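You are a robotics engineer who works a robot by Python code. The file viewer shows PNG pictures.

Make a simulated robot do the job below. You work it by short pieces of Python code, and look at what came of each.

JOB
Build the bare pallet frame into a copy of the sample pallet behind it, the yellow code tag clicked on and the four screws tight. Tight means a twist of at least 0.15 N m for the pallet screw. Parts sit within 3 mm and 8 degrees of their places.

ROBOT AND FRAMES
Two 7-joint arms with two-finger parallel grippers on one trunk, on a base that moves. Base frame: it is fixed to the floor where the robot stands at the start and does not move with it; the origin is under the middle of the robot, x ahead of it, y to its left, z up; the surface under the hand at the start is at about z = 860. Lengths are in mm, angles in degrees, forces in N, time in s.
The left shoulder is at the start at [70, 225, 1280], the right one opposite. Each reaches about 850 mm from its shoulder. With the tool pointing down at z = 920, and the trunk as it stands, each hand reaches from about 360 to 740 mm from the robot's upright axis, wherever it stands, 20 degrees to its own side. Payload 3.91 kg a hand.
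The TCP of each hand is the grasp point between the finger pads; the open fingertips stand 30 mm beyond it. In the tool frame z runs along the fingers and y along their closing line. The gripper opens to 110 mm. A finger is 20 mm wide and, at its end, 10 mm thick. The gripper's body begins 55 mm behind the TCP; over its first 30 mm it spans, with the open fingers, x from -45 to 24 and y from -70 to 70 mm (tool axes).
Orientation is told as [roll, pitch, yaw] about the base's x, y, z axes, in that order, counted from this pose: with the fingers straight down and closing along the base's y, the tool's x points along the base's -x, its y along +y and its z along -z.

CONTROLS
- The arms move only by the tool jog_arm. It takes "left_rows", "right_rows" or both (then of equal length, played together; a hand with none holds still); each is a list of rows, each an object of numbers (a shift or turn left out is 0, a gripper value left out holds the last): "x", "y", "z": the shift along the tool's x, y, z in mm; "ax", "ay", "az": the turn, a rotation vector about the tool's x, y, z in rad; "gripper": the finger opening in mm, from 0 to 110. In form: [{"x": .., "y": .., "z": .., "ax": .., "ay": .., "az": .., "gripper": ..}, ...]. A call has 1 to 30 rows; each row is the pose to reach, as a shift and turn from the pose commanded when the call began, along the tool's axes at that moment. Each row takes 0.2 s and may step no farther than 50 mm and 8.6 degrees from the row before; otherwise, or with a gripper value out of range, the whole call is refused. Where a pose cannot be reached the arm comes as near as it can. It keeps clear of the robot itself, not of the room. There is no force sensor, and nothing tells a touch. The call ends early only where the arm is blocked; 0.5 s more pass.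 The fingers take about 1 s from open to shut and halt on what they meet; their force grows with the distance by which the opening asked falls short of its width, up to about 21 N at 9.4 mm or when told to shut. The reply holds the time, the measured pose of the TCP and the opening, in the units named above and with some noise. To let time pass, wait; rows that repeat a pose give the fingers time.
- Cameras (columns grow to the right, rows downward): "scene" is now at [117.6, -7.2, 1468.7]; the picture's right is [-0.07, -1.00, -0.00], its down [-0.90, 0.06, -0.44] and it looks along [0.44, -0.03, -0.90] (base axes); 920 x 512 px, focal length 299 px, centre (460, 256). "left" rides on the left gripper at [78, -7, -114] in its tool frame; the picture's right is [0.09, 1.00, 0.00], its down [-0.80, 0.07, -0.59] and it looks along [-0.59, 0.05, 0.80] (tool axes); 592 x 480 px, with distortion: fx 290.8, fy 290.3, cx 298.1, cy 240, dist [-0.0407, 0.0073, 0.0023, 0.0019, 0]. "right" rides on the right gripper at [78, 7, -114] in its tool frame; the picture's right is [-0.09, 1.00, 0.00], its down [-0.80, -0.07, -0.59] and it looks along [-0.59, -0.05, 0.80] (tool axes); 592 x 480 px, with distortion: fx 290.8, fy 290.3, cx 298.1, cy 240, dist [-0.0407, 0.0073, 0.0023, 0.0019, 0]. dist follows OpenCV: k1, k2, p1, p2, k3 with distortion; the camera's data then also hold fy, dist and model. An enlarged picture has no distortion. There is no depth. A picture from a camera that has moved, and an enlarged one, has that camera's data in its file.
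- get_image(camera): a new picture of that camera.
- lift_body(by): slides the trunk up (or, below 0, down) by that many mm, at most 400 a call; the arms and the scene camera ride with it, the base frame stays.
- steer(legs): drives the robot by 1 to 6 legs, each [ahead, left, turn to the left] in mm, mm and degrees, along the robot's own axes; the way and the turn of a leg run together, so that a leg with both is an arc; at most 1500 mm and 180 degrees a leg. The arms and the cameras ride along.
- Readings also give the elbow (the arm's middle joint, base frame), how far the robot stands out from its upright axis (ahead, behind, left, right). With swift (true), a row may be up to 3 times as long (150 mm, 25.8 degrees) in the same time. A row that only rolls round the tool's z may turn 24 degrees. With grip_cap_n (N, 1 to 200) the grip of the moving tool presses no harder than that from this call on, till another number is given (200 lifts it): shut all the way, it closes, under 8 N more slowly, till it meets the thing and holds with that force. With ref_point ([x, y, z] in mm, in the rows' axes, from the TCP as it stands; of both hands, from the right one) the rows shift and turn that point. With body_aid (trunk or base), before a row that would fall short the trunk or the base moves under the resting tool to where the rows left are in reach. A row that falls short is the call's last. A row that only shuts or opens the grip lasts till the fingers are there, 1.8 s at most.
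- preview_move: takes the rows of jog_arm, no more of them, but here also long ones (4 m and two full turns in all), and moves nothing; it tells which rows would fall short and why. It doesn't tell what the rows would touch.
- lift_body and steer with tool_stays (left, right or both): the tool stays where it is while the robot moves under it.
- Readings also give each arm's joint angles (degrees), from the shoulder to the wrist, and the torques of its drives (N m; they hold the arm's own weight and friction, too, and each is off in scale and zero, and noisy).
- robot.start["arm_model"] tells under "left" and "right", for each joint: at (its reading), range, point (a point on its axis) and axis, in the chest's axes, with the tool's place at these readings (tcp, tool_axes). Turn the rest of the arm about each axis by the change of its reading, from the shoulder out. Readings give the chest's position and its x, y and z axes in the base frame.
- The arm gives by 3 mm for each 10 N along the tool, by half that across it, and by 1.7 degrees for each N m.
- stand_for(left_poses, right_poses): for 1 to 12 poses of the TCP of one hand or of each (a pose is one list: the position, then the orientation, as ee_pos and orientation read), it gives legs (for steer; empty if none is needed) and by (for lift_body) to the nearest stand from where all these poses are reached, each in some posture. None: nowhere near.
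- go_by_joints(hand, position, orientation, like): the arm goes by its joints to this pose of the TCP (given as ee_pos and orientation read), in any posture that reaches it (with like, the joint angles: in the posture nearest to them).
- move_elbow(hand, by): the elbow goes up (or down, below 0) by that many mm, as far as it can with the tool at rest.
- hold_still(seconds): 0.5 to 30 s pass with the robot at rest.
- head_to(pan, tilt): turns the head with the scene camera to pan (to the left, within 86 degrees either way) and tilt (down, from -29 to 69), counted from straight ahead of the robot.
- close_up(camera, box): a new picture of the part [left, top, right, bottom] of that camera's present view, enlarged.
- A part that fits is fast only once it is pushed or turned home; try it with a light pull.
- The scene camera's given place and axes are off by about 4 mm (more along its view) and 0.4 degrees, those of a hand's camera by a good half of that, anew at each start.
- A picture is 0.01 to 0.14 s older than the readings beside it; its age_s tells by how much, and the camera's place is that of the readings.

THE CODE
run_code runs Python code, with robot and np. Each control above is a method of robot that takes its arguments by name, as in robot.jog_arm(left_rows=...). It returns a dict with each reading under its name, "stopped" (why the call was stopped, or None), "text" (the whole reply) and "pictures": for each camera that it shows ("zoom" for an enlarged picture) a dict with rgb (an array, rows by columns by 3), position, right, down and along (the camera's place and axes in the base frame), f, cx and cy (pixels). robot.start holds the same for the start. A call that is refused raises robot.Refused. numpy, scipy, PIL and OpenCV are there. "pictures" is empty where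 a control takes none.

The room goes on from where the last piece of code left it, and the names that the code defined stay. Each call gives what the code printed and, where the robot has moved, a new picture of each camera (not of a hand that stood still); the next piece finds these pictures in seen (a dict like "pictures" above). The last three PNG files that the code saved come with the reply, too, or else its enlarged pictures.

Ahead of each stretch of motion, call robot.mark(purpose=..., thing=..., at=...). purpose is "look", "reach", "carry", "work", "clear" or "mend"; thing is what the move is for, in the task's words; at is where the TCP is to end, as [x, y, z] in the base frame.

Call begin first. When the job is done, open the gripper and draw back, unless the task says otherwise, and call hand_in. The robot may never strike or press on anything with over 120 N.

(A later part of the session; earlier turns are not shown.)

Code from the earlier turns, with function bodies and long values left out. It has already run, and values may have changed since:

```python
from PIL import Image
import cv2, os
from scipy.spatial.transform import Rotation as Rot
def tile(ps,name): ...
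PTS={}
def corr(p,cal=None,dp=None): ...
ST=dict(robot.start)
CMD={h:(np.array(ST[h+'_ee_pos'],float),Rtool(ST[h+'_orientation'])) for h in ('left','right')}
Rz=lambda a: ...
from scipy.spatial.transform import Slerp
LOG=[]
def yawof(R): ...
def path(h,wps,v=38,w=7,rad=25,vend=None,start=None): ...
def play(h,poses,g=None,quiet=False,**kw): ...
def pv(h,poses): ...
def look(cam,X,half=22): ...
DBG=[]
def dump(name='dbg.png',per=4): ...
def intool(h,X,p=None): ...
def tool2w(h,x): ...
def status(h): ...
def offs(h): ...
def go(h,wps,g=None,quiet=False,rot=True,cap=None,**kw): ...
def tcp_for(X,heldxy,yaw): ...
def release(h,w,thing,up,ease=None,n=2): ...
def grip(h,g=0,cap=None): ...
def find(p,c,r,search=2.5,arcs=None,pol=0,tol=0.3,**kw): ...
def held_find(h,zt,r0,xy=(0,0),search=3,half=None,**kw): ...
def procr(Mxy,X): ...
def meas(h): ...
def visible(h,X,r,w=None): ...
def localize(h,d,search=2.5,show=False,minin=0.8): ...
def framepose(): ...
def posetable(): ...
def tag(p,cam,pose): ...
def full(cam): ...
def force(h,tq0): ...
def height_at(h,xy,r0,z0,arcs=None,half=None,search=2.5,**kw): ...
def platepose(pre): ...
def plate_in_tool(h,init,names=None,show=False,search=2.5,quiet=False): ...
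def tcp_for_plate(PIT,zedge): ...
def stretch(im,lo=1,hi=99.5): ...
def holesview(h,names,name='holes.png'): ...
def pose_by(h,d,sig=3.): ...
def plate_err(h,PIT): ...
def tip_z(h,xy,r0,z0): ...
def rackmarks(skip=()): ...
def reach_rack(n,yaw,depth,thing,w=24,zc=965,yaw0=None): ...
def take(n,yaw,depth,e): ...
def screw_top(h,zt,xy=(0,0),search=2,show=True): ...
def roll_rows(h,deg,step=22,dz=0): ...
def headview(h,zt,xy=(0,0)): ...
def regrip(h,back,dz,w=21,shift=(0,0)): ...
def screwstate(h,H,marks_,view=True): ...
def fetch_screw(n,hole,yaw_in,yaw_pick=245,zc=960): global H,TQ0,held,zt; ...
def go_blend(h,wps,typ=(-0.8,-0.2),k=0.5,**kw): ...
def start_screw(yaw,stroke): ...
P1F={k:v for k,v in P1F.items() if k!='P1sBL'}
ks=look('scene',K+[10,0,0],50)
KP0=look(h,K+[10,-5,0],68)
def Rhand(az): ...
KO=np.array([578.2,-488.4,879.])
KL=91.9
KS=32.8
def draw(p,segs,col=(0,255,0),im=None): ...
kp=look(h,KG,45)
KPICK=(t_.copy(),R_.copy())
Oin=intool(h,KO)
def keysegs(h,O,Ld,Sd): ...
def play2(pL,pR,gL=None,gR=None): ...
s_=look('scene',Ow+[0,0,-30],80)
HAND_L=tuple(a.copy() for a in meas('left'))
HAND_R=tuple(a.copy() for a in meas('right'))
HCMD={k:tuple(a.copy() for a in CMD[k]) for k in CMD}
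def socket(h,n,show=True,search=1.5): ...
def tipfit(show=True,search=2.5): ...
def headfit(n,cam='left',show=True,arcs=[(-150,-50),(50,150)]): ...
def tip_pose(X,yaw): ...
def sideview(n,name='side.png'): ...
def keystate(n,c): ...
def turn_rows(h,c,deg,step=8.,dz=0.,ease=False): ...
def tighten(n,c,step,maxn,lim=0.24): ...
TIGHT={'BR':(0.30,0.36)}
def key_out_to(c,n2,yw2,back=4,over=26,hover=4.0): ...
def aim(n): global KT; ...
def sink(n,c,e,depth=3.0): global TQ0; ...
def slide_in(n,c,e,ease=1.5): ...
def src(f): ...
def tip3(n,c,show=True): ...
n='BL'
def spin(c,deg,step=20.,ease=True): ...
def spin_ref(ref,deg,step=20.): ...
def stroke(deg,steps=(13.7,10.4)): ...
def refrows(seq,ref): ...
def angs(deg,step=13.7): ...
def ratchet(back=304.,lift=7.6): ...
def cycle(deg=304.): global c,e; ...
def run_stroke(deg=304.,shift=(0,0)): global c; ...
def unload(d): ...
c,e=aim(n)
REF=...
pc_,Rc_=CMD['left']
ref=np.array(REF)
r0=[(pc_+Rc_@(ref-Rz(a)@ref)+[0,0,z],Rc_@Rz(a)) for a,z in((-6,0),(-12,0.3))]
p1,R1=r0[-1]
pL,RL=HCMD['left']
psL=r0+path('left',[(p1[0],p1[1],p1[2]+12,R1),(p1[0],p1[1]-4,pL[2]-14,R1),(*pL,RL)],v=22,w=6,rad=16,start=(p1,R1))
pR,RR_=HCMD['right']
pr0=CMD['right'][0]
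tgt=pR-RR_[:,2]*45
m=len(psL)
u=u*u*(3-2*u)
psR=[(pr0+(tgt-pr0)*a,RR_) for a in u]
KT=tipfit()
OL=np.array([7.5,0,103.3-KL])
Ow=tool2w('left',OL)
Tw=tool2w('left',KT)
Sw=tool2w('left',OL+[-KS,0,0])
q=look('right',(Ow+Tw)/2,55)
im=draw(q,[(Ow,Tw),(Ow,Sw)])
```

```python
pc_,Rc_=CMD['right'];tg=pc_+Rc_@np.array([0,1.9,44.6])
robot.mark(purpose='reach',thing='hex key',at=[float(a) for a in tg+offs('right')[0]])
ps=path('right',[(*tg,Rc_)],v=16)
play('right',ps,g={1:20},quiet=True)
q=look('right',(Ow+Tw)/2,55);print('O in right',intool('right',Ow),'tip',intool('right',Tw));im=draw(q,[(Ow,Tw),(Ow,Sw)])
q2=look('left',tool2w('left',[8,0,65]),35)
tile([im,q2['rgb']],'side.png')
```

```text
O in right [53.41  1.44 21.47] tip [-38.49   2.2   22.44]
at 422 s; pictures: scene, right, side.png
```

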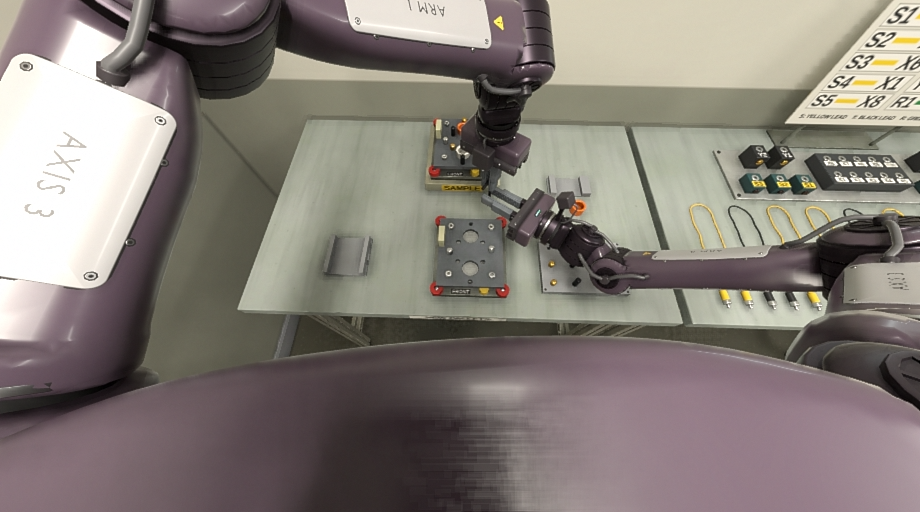

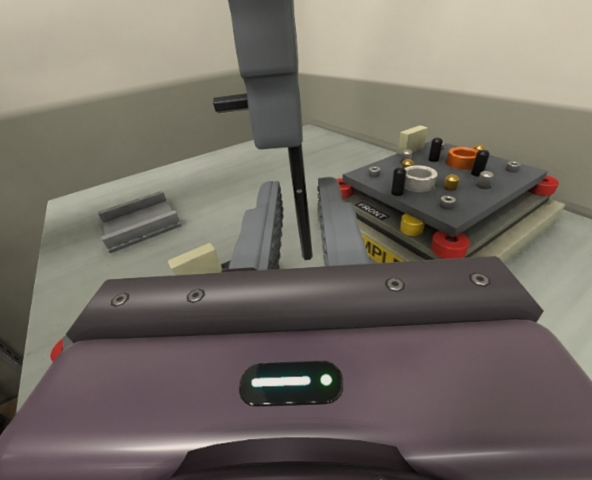

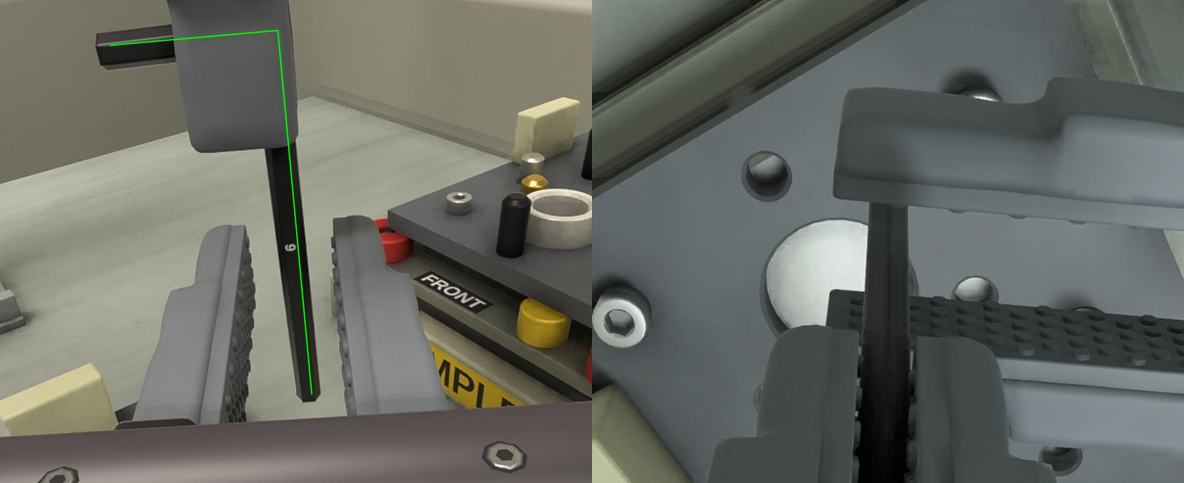

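```python
grip('right');print(ST['right_width'],ST['left_width'])
if 4.5<ST['right_width']<7.5:
    release('left',30,'hex key',up=45)
    print(ST['right_width'],ST['left_width'])
q=look('right',(Ow+Tw)/2,55)
im=draw(q,keysegs('right',np.array(Oin),np.array([-1.,0,0]),np.array([0,-1.,0])))
q2=look('left',tool2w('left',[8,0,65]),35)
tile([im,q2['rgb']],'side.png')
```

```text
6.3 5.6
6.2 30.6
at 424 s; pictures: scene, right, left, side.png
```

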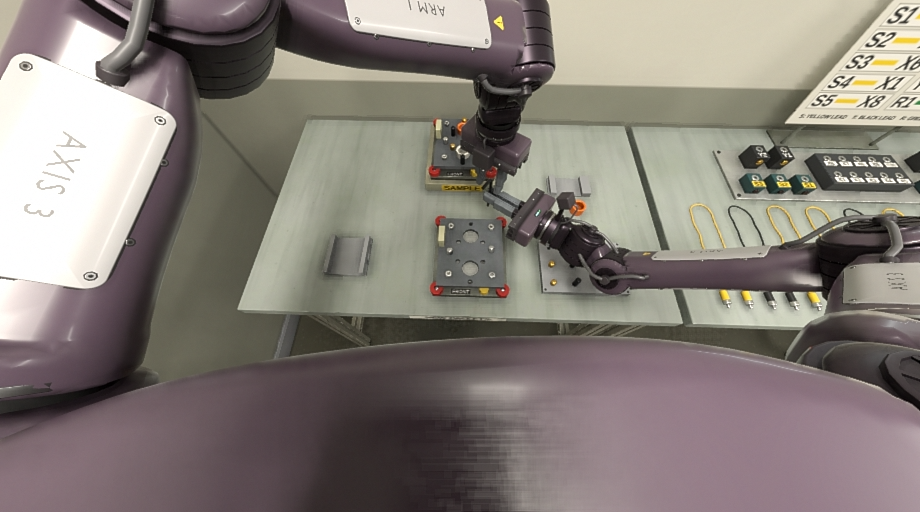

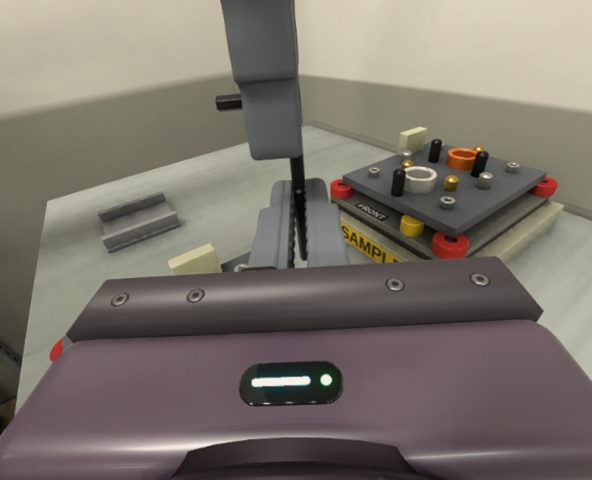

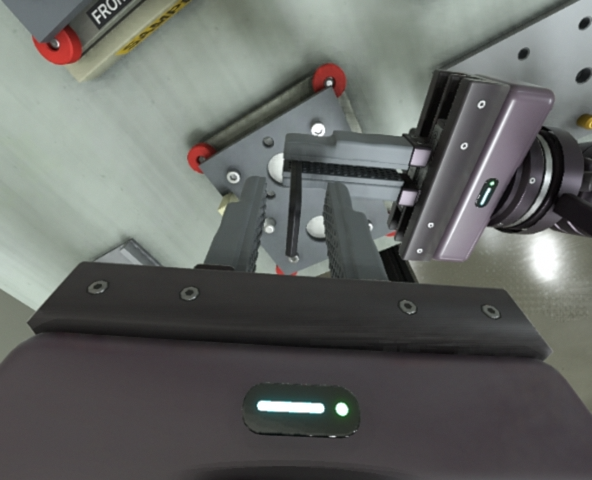

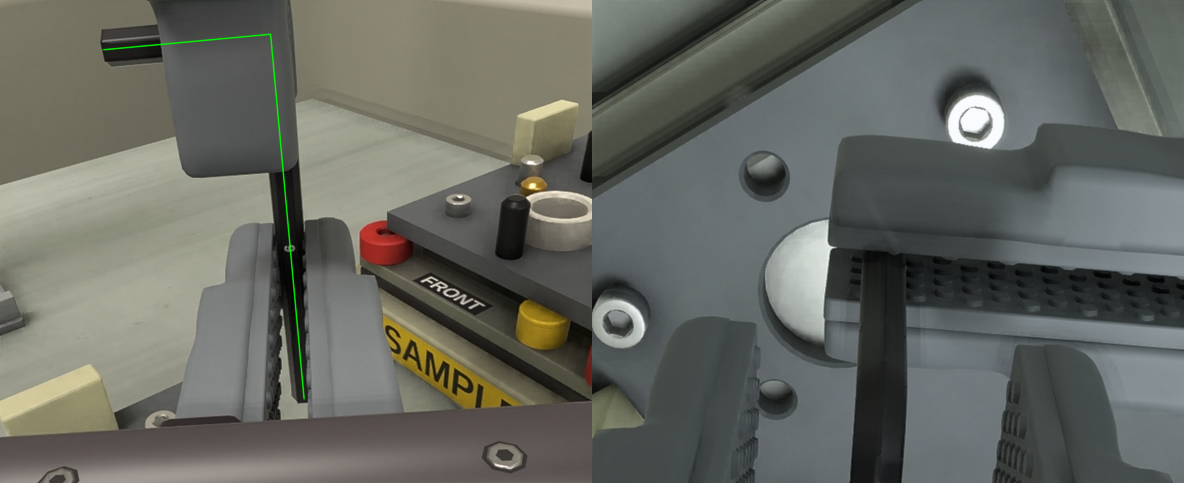

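```python
pl,Rl=CMD['left'];pr,Rr=CMD['right']
psL=path('left',[(pl[0],pl[1],pl[2]+50,Rl),(pl[0]-25,pl[1]+110,pl[2]+50,Rl),(410,130,1060,Rl)],v=32,rad=30)
tp,Rk=KPICK;d=np.array([0.5,1.0,0.3])
mid=Slerp([0,1],Rot.from_matrix(np.array([Rr,Rk])))
psR=path('right',[(pr[0]+12,pr[1]-70,pr[2],mid(0.25).as_matrix()),(tp[0]-8-d[0],tp[1]+12-d[1],985,mid(0.92).as_matrix()),(*(tp-d+[0,0,40]),Rk),(*(tp-d+[0,0,10]),Rk)],v=30,w=7.5,rad=30)
psR=[CMD['right']]*4+psR
m=max(len(psL),len(psR));psL=psL+[psL[-1]]*(m-len(psL));psR=psR+[psR[-1]]*(m-len(psR));print(m)
pv('left',psL);pv('right',psR)
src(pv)
```

```text
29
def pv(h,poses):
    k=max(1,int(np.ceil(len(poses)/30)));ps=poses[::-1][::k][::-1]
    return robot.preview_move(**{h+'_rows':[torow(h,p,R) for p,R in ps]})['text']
at 424 s; pictures: scene
```

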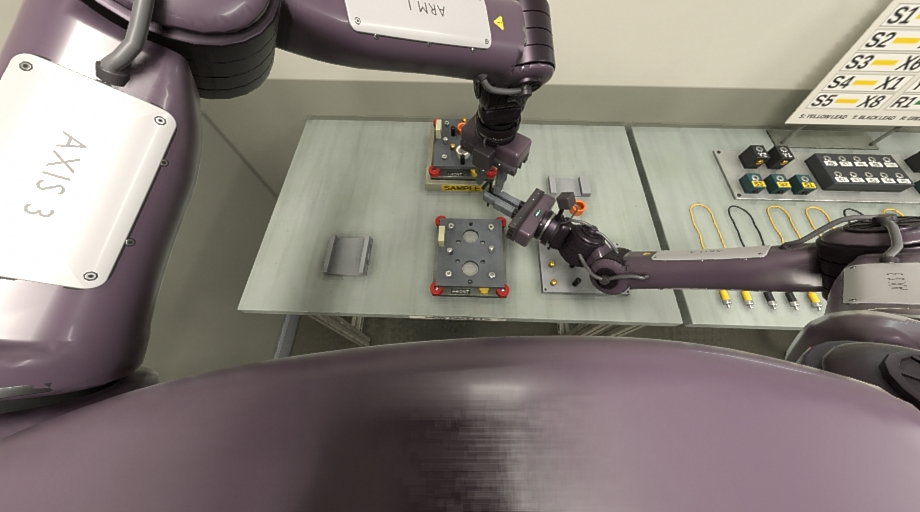

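```python
print(pv('left',psL));print(pv('right',psR))
print(np.round([p for p,R in psR],0)[::3])
```

```text
every row is in reach
every row is in reach
[[ 477. -219. 1006.]
 [ 477. -219. 1006.]
 [ 481. -244. 1006.]
 [ 493. -291. 1005.]
 [ 505. -313. 1002.]
 [ 523. -341.  998.]
 [ 542. -369.  994.]
 [ 560. -398.  989.]
 [ 571. -415.  984.]
 [ 586. -437.  917.]]
at 424 s; pictures: scene
```

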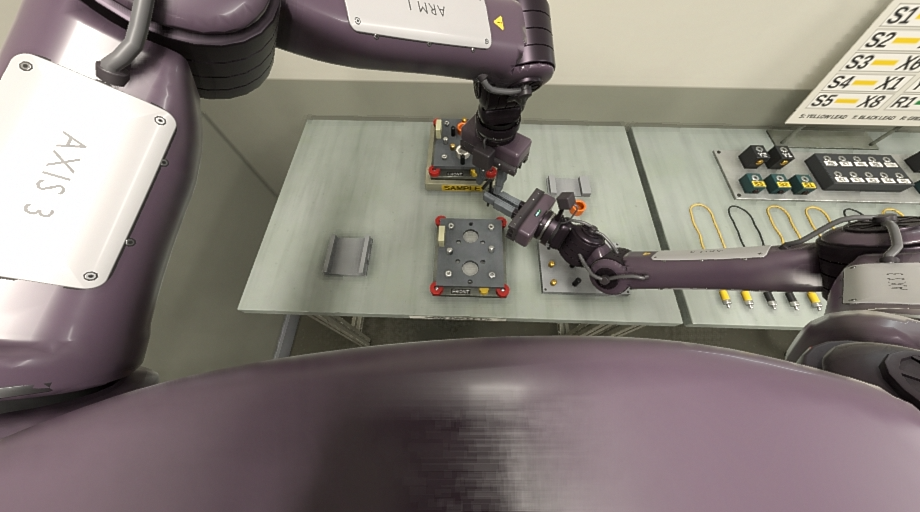

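```python
robot.mark(purpose='carry',thing='hex key',at=[float(a) for a in tp])
play2(psL,psR)
h='right'
print(tool2w('right',Oin),KO)
q=look('right',tool2w('right',[15,0,30]),60)
sg=keysegs('right',np.array(Oin),np.array([-1.,0,0]),np.array([0,-1.,0]));im=draw(q,sg)
dz=meas('right')[0][2]-tp[2]
im=draw(q,[(a-[0,0,dz],b-[0,0,dz]) for a,b in sg],col=(255,0,0),im=im)
q3=look('scene',tp-[0,0,20],70)
tile([im,cv2.resize(q3['rgb'],(int(q3['rgb'].shape[1]*im.shape[0]/q3['rgb'].shape[0]),im.shape[0]))],'side.png')
```

```text
left t 431.0 true [ 411.95  133.32 1060.65] [  0.2   -0.15 139.96] w 30.6 | true-cmd [1.95 3.32 0.65] [ 0.09  0.23 -0.03] | read-cmd [ 2.2  2.9 -0.2] 
    q [118.1, 49.4, -127.6, 115.2, -68.3, 9.6, -68.2] tq [14.01, -4.26, 5.38, -1.69, 0.09, -0.1, -0.02] chest z 1339.3 stopped None
right t 431.0 true [ 585.85 -438.48  911.4 ] [ 0.3  -0.29 79.89] w 6.2 | true-cmd [ 0.21 -1.36  1.39] [ 0.13 -0.   -0.16] | read-cmd [ 0.46 -2.18  0.69] 
    q [71.9, 28.3, -84.9, 32.9, -74.7, -5.3, 13.0] tq [20.44, 2.24, 3.83, 1.18, -0.1, 0.03, 0.05] chest z 1339.3 stopped None
[ 576.46 -490.45  889.98] [ 578.2 -488.4  879. ]
at 431 s; pictures: scene, right, left, side.png
```

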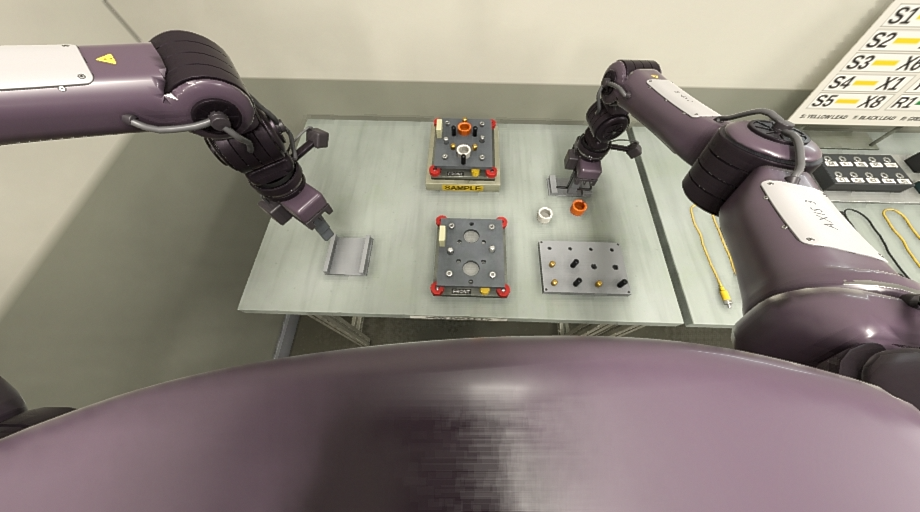

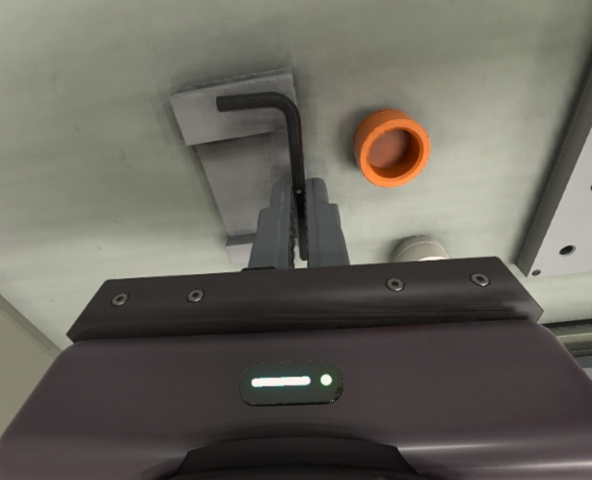

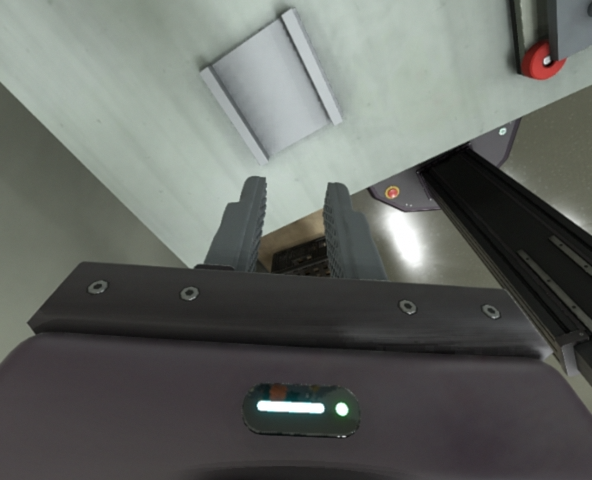

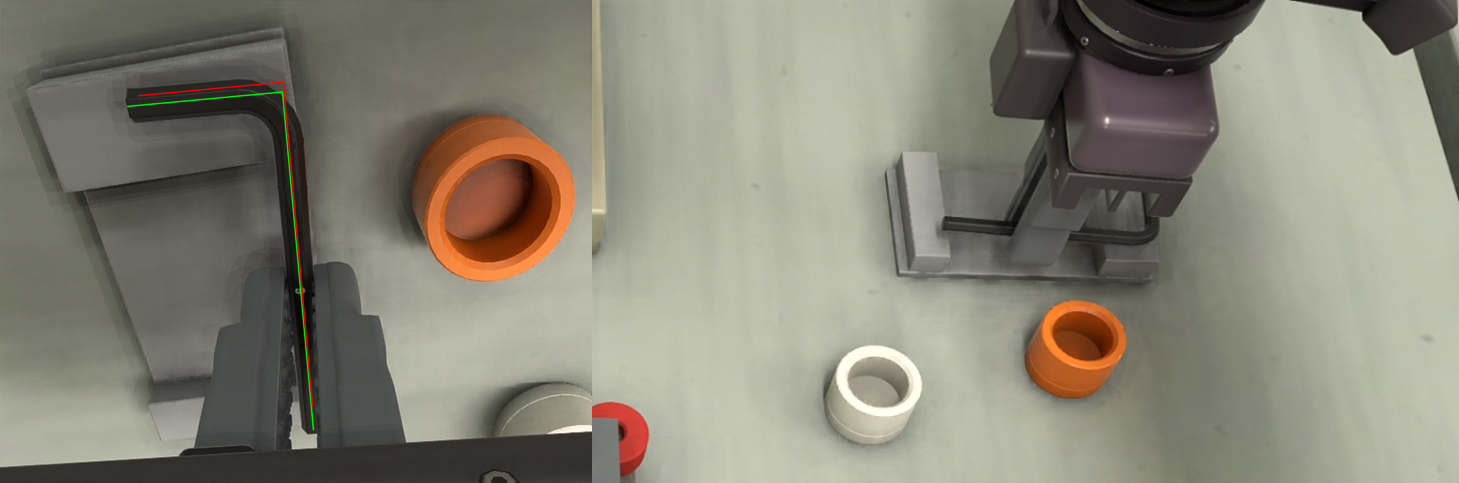

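```python
import glob,os
names=[k for k,v in list(globals().items()) if isinstance(v,dict) and 'rgb' in v]
for k in names:
    v=globals()[k];print(k,v['rgb'].shape,np.round(v['position']),np.round(v['along'],2),round(v['f']))
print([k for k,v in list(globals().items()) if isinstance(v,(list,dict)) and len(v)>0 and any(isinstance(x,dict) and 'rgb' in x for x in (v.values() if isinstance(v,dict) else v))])
print(os.getcwd(),len(glob.glob('*.png')),sorted(glob.glob('*.png'),key=os.path.getmtime)[:5])
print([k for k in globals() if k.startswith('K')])
```

```text
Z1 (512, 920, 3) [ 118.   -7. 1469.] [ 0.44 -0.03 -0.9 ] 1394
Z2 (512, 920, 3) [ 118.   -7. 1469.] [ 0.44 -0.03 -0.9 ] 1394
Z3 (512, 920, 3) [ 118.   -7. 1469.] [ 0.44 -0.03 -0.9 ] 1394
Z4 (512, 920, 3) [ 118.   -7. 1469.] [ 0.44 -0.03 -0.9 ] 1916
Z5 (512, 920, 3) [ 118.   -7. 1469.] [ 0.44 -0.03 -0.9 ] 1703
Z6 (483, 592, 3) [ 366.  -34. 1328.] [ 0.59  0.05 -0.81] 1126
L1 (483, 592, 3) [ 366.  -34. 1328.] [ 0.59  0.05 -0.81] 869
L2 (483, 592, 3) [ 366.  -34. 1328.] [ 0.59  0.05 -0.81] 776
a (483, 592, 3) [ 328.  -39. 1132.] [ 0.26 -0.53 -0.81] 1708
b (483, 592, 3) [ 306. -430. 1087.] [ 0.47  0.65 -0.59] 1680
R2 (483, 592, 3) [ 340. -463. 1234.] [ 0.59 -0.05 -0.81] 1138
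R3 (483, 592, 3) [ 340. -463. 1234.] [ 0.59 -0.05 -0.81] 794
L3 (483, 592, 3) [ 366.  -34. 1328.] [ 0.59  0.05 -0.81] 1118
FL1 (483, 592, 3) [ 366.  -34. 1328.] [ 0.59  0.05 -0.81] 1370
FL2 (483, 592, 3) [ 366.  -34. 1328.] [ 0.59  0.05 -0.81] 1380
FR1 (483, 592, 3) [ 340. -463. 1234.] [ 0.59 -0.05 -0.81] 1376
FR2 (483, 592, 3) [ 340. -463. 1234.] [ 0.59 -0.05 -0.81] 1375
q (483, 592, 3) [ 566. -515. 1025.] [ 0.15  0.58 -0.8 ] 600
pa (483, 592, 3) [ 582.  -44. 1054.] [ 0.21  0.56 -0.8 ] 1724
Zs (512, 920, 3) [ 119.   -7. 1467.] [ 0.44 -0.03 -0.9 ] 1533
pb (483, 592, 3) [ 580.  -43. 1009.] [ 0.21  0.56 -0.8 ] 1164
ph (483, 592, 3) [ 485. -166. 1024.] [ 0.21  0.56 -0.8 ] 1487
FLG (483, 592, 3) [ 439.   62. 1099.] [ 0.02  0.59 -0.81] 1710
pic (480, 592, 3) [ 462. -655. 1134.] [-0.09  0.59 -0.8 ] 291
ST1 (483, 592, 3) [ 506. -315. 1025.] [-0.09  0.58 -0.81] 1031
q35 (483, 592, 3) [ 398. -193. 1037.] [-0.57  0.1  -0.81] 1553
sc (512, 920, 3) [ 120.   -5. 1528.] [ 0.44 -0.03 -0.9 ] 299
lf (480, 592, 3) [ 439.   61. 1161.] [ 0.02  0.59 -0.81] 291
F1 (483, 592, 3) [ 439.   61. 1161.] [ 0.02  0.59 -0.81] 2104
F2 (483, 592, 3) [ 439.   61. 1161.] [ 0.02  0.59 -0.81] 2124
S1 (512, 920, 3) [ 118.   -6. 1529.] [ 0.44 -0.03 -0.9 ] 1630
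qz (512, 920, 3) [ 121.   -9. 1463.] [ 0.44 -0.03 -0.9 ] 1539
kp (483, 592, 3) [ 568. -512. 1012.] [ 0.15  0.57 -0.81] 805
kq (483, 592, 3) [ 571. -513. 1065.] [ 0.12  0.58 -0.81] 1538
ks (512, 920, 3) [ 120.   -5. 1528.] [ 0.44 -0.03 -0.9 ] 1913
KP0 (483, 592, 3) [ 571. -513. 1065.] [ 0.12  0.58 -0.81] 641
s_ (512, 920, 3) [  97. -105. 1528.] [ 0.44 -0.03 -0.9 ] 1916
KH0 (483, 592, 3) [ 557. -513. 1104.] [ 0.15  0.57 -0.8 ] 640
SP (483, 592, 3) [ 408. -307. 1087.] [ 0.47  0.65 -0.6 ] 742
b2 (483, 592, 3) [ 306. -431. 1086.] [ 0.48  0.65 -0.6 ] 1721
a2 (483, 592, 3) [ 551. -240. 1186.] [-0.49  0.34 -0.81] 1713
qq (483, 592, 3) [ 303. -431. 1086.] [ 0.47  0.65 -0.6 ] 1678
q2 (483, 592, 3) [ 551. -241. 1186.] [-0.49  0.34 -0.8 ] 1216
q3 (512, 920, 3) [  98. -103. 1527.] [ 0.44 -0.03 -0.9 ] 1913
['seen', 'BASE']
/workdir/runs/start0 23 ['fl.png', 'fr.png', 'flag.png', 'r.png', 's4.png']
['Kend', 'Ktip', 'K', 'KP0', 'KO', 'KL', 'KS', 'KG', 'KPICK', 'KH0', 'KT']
at 431 s; pictures: none, as the robot has not moved
```

```python
def fit_h(im,H_=483):return cv2.resize(im,(int(im.shape[1]*H_/im.shape[0]),H_))
tile([fit_h(KP0['rgb']),fit_h(ks['rgb'])],'old1.png')
tile([fit_h(kp['rgb']),fit_h(s_['rgb'])],'old2.png')
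```

```text
at 431 s; pictures: old1.png, old2.png
```

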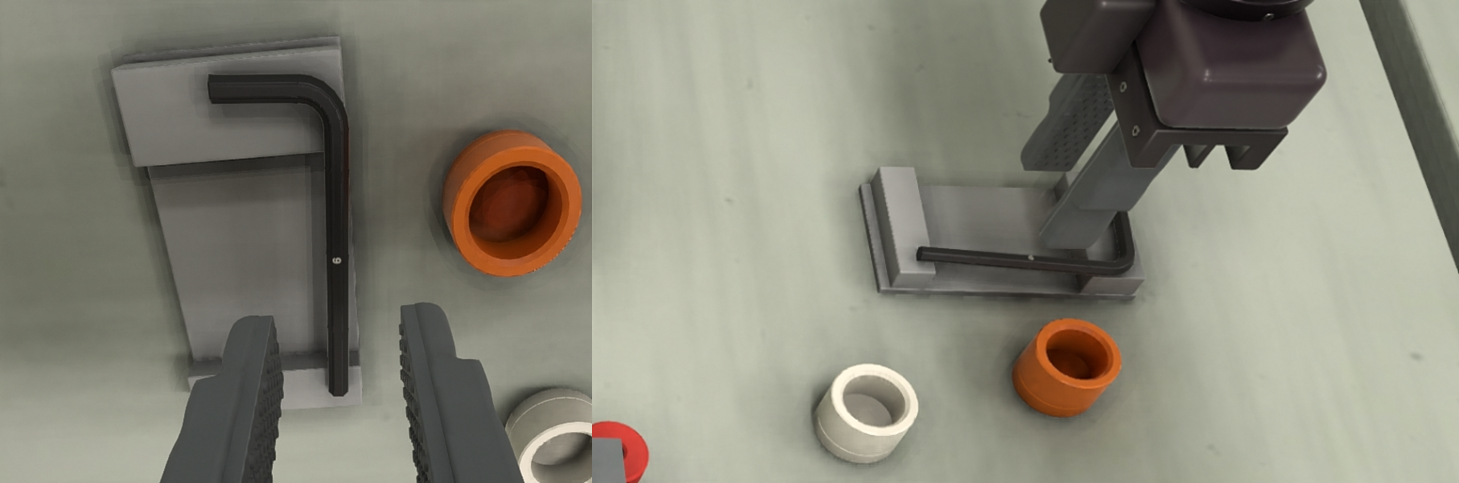

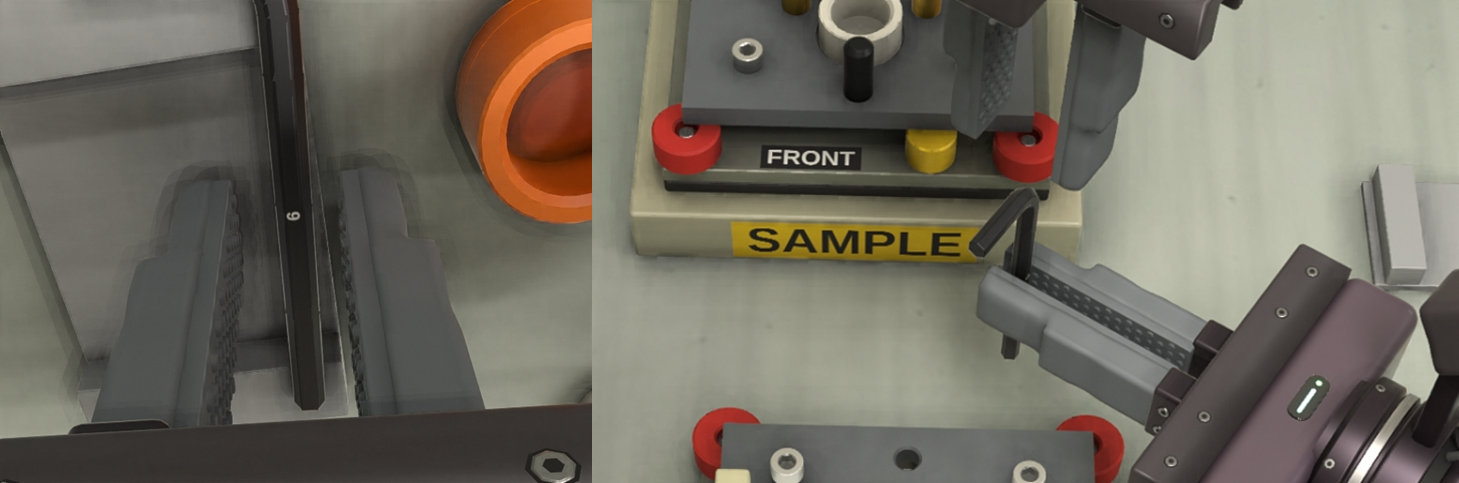

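```python
h='right';pc_,Rc_=CMD[h];TQ0=np.array(ST['right_joint torques'])
t_,R_=meas(h);tg=tp+[5.0,0.8,-0.3];d=tg-t_
robot.mark(purpose='carry',thing='hex key',at=[float(a) for a in tg])
play(h,[(pc_+d*[0.5,0.5,0.25],Rc_),(pc_+d*[1,1,0.6],Rc_),(pc_+d*[1,1,0.88],Rc_),(pc_+d,Rc_)]);print(force(h,TQ0),tool2w(h,Oin))
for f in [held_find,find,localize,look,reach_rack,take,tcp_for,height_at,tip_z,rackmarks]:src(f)
```

```text
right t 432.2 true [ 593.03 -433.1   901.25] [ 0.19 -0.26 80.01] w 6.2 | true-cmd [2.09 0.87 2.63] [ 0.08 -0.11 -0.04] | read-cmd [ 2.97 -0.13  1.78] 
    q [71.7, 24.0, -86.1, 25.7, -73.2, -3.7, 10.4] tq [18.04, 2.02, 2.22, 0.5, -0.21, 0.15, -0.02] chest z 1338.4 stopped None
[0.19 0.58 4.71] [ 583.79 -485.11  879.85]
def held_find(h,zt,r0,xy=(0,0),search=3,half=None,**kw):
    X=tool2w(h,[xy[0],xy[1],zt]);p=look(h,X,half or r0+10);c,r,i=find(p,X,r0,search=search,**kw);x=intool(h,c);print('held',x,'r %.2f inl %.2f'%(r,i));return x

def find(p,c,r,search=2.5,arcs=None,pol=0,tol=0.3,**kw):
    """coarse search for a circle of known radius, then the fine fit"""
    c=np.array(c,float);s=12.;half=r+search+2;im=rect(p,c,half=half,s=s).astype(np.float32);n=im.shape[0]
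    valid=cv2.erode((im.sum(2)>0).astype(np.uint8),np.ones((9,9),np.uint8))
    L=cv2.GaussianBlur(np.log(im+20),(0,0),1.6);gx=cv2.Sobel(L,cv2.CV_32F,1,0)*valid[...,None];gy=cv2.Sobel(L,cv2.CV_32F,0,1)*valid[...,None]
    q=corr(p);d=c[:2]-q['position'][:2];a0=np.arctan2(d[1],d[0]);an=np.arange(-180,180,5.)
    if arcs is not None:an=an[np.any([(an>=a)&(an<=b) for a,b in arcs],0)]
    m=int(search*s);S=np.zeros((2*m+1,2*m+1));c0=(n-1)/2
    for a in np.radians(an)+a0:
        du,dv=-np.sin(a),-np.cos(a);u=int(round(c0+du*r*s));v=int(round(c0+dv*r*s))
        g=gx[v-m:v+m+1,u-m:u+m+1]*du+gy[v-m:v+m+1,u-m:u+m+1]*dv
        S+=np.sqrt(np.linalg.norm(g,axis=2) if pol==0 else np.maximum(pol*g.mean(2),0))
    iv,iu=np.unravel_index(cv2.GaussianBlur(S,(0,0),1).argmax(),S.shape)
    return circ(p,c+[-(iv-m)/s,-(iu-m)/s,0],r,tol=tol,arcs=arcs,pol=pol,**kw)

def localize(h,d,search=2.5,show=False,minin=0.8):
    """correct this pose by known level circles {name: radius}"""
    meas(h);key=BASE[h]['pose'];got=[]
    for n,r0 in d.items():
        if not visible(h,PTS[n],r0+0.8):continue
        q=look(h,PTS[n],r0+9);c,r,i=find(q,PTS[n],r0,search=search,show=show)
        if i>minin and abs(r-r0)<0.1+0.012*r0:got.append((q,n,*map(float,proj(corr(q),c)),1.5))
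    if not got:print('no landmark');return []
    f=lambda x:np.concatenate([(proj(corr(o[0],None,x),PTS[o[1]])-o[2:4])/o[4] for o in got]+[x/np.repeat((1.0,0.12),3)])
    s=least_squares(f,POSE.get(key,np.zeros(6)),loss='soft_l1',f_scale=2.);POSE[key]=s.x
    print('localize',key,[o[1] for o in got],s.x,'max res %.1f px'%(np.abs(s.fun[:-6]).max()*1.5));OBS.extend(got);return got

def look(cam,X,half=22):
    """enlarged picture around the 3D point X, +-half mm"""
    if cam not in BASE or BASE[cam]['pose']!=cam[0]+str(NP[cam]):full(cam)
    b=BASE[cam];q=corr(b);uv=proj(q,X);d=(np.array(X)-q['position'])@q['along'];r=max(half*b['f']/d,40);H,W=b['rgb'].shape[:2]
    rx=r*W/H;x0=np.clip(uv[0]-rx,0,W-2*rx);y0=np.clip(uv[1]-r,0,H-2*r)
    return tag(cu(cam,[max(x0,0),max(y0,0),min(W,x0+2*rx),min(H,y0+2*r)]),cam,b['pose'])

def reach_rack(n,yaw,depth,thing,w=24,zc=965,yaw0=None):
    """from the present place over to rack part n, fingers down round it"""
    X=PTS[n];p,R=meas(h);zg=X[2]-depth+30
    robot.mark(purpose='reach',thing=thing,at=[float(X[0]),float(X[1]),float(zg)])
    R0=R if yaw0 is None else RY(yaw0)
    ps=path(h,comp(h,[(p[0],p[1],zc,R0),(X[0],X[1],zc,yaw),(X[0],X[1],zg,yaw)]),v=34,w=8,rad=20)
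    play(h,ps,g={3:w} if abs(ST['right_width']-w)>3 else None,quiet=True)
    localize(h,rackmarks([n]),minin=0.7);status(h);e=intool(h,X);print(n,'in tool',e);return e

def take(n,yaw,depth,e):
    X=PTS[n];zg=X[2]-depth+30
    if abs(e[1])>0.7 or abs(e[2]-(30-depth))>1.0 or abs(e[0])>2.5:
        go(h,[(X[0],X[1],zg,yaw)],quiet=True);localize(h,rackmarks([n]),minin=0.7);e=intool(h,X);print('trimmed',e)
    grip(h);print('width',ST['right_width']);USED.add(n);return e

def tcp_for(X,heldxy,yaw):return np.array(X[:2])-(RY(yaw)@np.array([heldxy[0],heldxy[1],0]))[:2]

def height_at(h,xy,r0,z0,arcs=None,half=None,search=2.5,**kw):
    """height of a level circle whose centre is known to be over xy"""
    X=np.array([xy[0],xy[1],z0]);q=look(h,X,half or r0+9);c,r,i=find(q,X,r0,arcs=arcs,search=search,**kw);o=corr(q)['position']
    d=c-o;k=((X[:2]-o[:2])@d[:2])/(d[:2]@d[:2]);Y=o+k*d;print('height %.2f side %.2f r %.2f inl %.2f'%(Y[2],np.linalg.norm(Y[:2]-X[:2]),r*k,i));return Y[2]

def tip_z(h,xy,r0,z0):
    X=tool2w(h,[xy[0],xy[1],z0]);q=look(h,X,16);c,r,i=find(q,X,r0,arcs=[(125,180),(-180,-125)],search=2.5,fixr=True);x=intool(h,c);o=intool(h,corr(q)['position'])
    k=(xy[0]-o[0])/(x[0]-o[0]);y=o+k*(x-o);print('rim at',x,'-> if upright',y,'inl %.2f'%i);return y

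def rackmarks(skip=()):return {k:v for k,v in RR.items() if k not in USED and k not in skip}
at 432 s; pictures: scene, right
```

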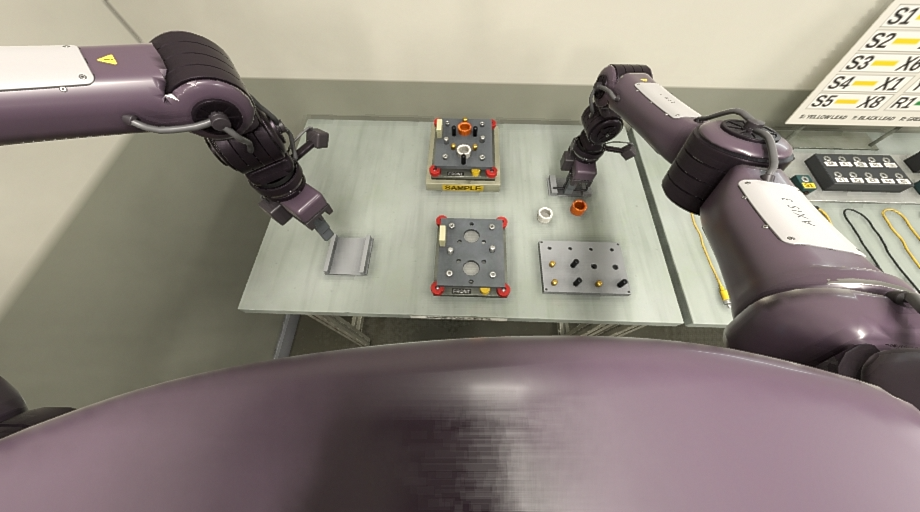

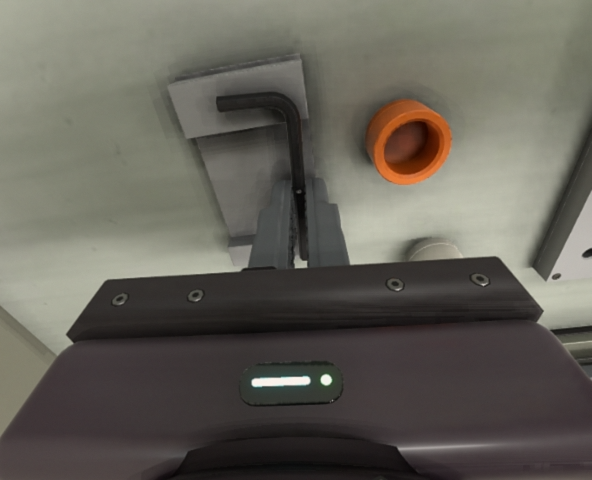

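```python
DBG.clear();print([k for k in PTS if 'bush' in k.lower() or k in('white','orange')])
BO=np.array([534.5,-449,885.]);BW=np.array([518.3,-357,885.])
def ray(cam,X,r0,half=26,**kw):
    q=look(cam,X,half);c,r,i=find(q,X,r0,search=4,**kw);o=corr(q)['position'];print(cam,c,'r %.2f inl %.2f'%(r,i));return o,(c-o)/np.linalg.norm(c-o),c,r
def tri(rs):
    A=sum(np.eye(3)-np.outer(d,d) for o,d,*_ in rs);b=sum((np.eye(3)-np.outer(d,d))@o for o,d,*_ in rs);X=np.linalg.solve(A,b)
    return X,[round(float(np.linalg.norm(np.cross(X-o,d))),2) for o,d,*_ in rs]
r1=ray('right',BO,18.05);r2=ray('scene',BO,18.05);print(tri([r1,r2]));r3=ray('scene',BW,18.05)
dump()
z=look('scene',np.array([732,-164,935.]),75);Image.fromarray(z['rgb']).save('sample.png')
```

```text
['P0bushB', 'P0bushF', 'orange', 'white', 'P1bushB', 'P1bushF']
right [ 535.07 -450.06  885.  ] r 17.78 inl 0.98
scene [ 533.52 -447.65  885.  ] r 17.93 inl 0.55
(array([ 534.67, -448.94,  882.98]), [0.3, 0.3])
scene [ 516.74 -355.53  885.  ] r 17.96 inl 0.82
at 432 s; pictures: dbg.png, sample.png
```

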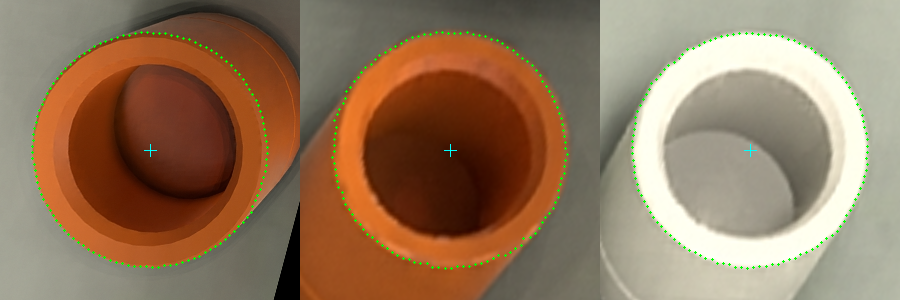

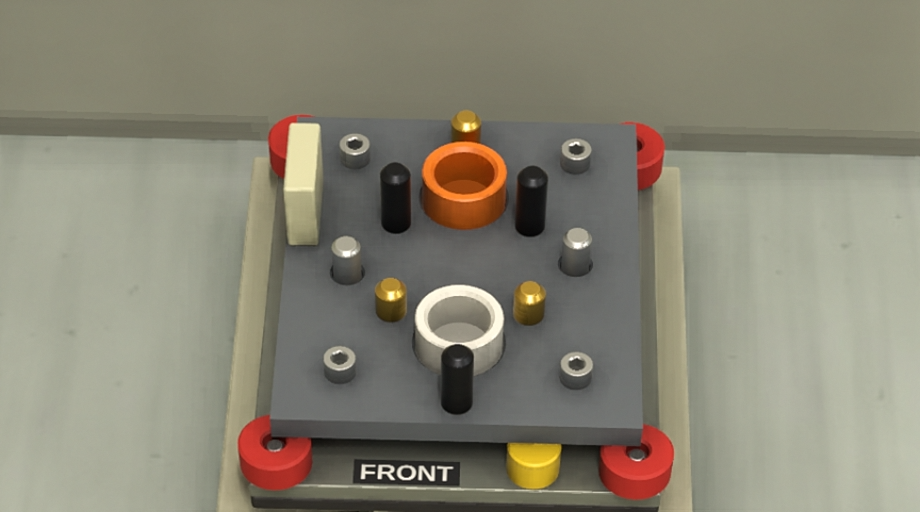

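```python
PTS['orange']=np.array([534.7,-448.9,883.]);PTS['white']=np.array([518.0,-356.3,883.])
release(h,20,'hex key',up=30,ease=0.8)
p,R=meas(h);X=PTS['orange'];zg=X[2]-12+30
robot.mark(purpose='reach',thing='orange bush',at=[float(X[0]),float(X[1]),float(zg)])
d=np.array([1.0,0.0,0.8])
ps=path(h,[(p[0]-d[0]-1,p[1]-d[1]-1,p[2]+32,80.),(X[0]-d[0],X[1]-d[1],p[2]+32,35.),(X[0]-d[0],X[1]-d[1],zg-d[2],35.)],v=22,w=8,rad=12)
print(len(ps),pv(h,ps))
play(h,ps,g={3:52})
DBG.clear();x=held_find(h,18,18.05,xy=intool(h,X)[:2],search=4,arcs=[(-50,50),(130,180),(-180,-130)]);dump()
```

```text
11 every row is in reach
right t 436.4 true [ 535.13 -447.11  901.25] [-0.12 -0.23 34.94] w 52.0 | true-cmd [1.43 1.79 1.05] [ 0.03 -0.25 -0.06] | read-cmd [2.1 1.7 0. ] 
    q [65.8, 42.4, -80.8, 57.0, -73.6, -10.8, 66.6] tq [18.69, 4.11, 5.88, 1.69, -0.17, 0.08, -0.04] chest z 1341.8 stopped None
held [ 1.41 -0.93 18.  ] r 18.14 inl 1.00
at 436 s; pictures: scene, right, dbg.png
```

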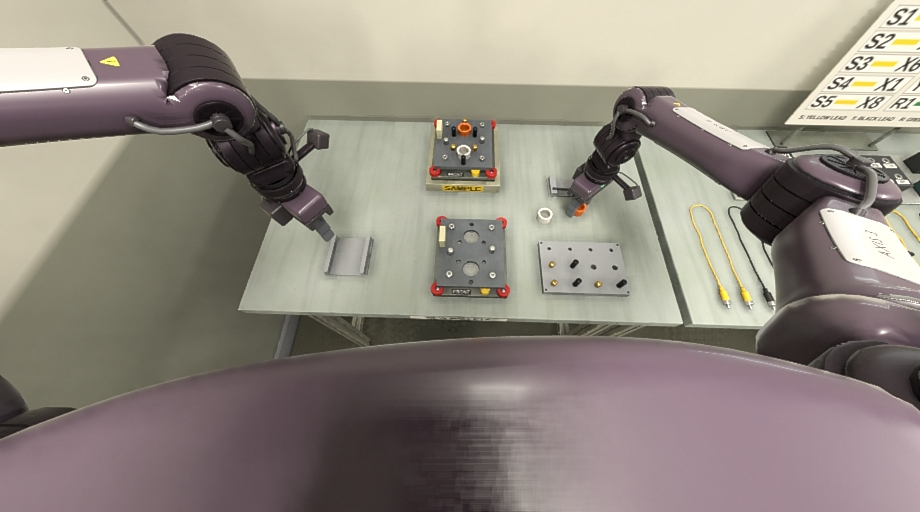

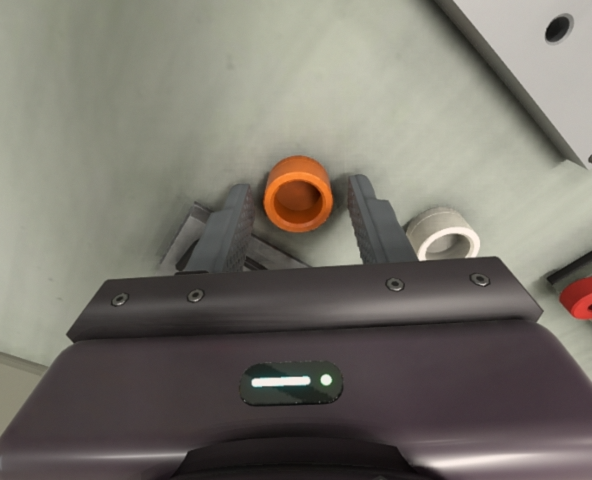

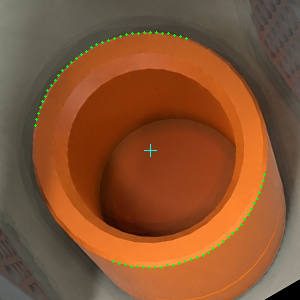

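```python
def carry_to(X,zhover,yaw,thing,held,zc=968,zfinal=None,d=None,v=34):
    p,R=meas(h);xy=tcp_for(X,held,yaw);d0=offs(h)[0];d=d0 if d is None else np.array(d)
    robot.mark(purpose='carry',thing=thing,at=[float(xy[0]),float(xy[1]),float(zhover if zfinal is None else zfinal)])
    pc_,Rc_=CMD[h];y0=yawof(Rc_)
    ps=path(h,[(pc_[0],pc_[1],zc,Rc_),(xy[0]-d[0],xy[1]-d[1],zc,yaw),(xy[0]-d[0],xy[1]-d[1],zhover-d[2],yaw)],v=v,w=8,rad=18)
    t=pv(h,ps)
    if 'every row' not in t:print(t);return False
    play(h,ps,quiet=True);return True
grip(h);print('width',ST['right_width'])
DBG.clear();held=held_find(h,18,18.05,xy=(1.4,0),arcs=[(-50,50),(130,180),(-180,-130)])
X=PTS['P1bushB'];print(X)
if 33<ST['right_width']<37 and carry_to(X,948.5,35.,'orange bush',held,zfinal=934):
    localize(h,P1F);status(h)
    held=held_find(h,18,18.05,xy=held[:2],arcs=[(-50,50),(130,180),(-180,-130)])
    print('bore in tool',intool(h,X));tip_z(h,held,18.05,42)
dump()
```

```text
width 34.8
held [ 1.67 -0.2  18.  ] r 18.02 inl 0.91
[ 455.65 -160.98  900.53]
localize r212 ['P1pFL'] [ 0.08 -0.53 -0.23 -0.03 -0.   -0.  ] max res 0.1 px
right t 441.3 true [ 457.33 -160.2   949.8 ] [-0.12 -0.14 34.88] w 34.8 | true-cmd [1.52 0.28 1.88] [-0.02 -0.18 -0.12] | read-cmd [1.18 0.78 1.68] 
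    q [84.6, 19.6, -106.0, 85.9, -71.7, -4.1, 121.4] tq [17.73, 0.73, 7.01, 0.79, 0.01, -0.03, -0.03] chest z 1339.1 stopped None
held [ 1.51 -0.11 18.  ] r 18.10 inl 1.00
bore in tool [ 1.94  0.42 49.27]
rim at [ 1.13 -0.14 42.  ] -> if upright [ 1.51 -0.11 41.22] inl 0.89
at 441 s; pictures: scene, right, dbg.png
```

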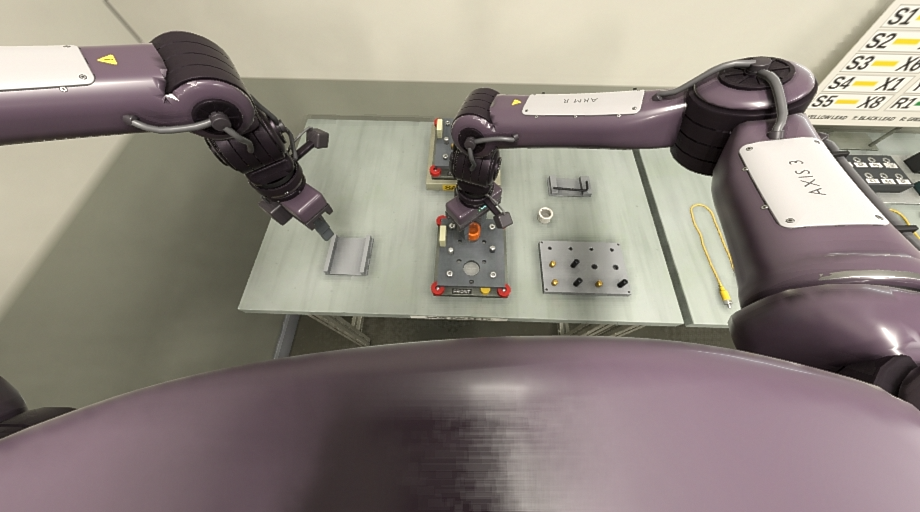

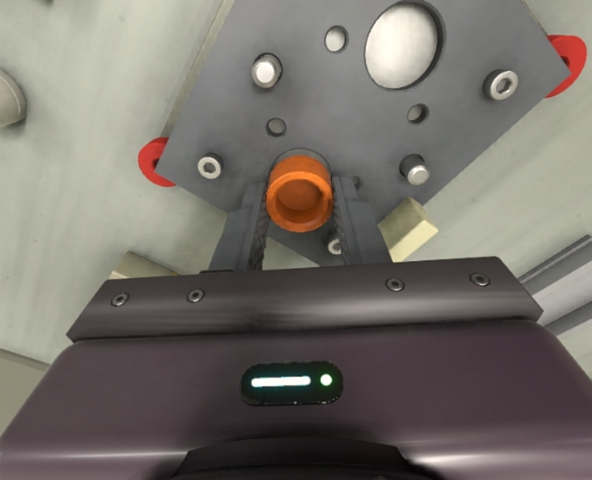

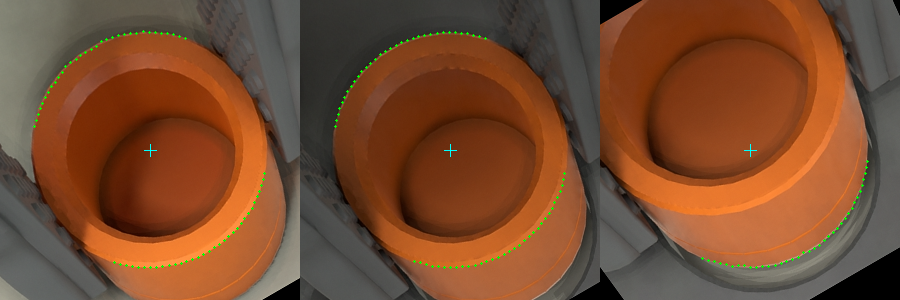

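```python
DBG.clear();print(P1F)
for n_,r0 in P1F.items():
    v=visible(h,PTS[n_],r0+0.8)
    if n_ in('P1pBR','P1pFR','P1pFL','P1bushF','P1fc') :
        q=look(h,PTS[n_],r0+9);c_,r_,i_=find(q,PTS[n_],r0,show=True);print(n_,v,(c_-PTS[n_])[:2],'r %.2f inl %.2f'%(r_,i_))
q=look(h,X,26);c_,r_,i_=find(q,X,P1F['P1bushB'],arcs=[(125,180),(-180,-125)],search=1.0,fixr=True,show=True);print('bore',(c_-X)[:2],i_)
dump();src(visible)
```

```text
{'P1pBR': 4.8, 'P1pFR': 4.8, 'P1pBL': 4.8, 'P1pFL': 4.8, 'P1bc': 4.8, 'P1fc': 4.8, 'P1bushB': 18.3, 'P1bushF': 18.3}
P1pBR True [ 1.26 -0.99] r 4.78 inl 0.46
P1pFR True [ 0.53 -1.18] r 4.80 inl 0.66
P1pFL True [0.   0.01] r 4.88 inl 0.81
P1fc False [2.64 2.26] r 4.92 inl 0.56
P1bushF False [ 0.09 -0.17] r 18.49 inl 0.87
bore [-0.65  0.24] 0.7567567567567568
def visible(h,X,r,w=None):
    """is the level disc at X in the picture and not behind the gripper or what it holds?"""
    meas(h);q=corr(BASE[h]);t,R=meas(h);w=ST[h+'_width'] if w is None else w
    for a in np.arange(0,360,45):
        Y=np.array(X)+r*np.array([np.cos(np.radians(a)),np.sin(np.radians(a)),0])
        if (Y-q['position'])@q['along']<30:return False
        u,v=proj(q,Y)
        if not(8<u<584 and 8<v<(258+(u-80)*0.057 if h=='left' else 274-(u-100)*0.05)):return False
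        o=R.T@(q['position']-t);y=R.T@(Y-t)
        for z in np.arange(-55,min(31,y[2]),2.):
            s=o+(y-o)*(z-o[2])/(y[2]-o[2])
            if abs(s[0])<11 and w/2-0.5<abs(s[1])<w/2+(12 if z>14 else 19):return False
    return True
at 441 s; pictures: dbg.png
```

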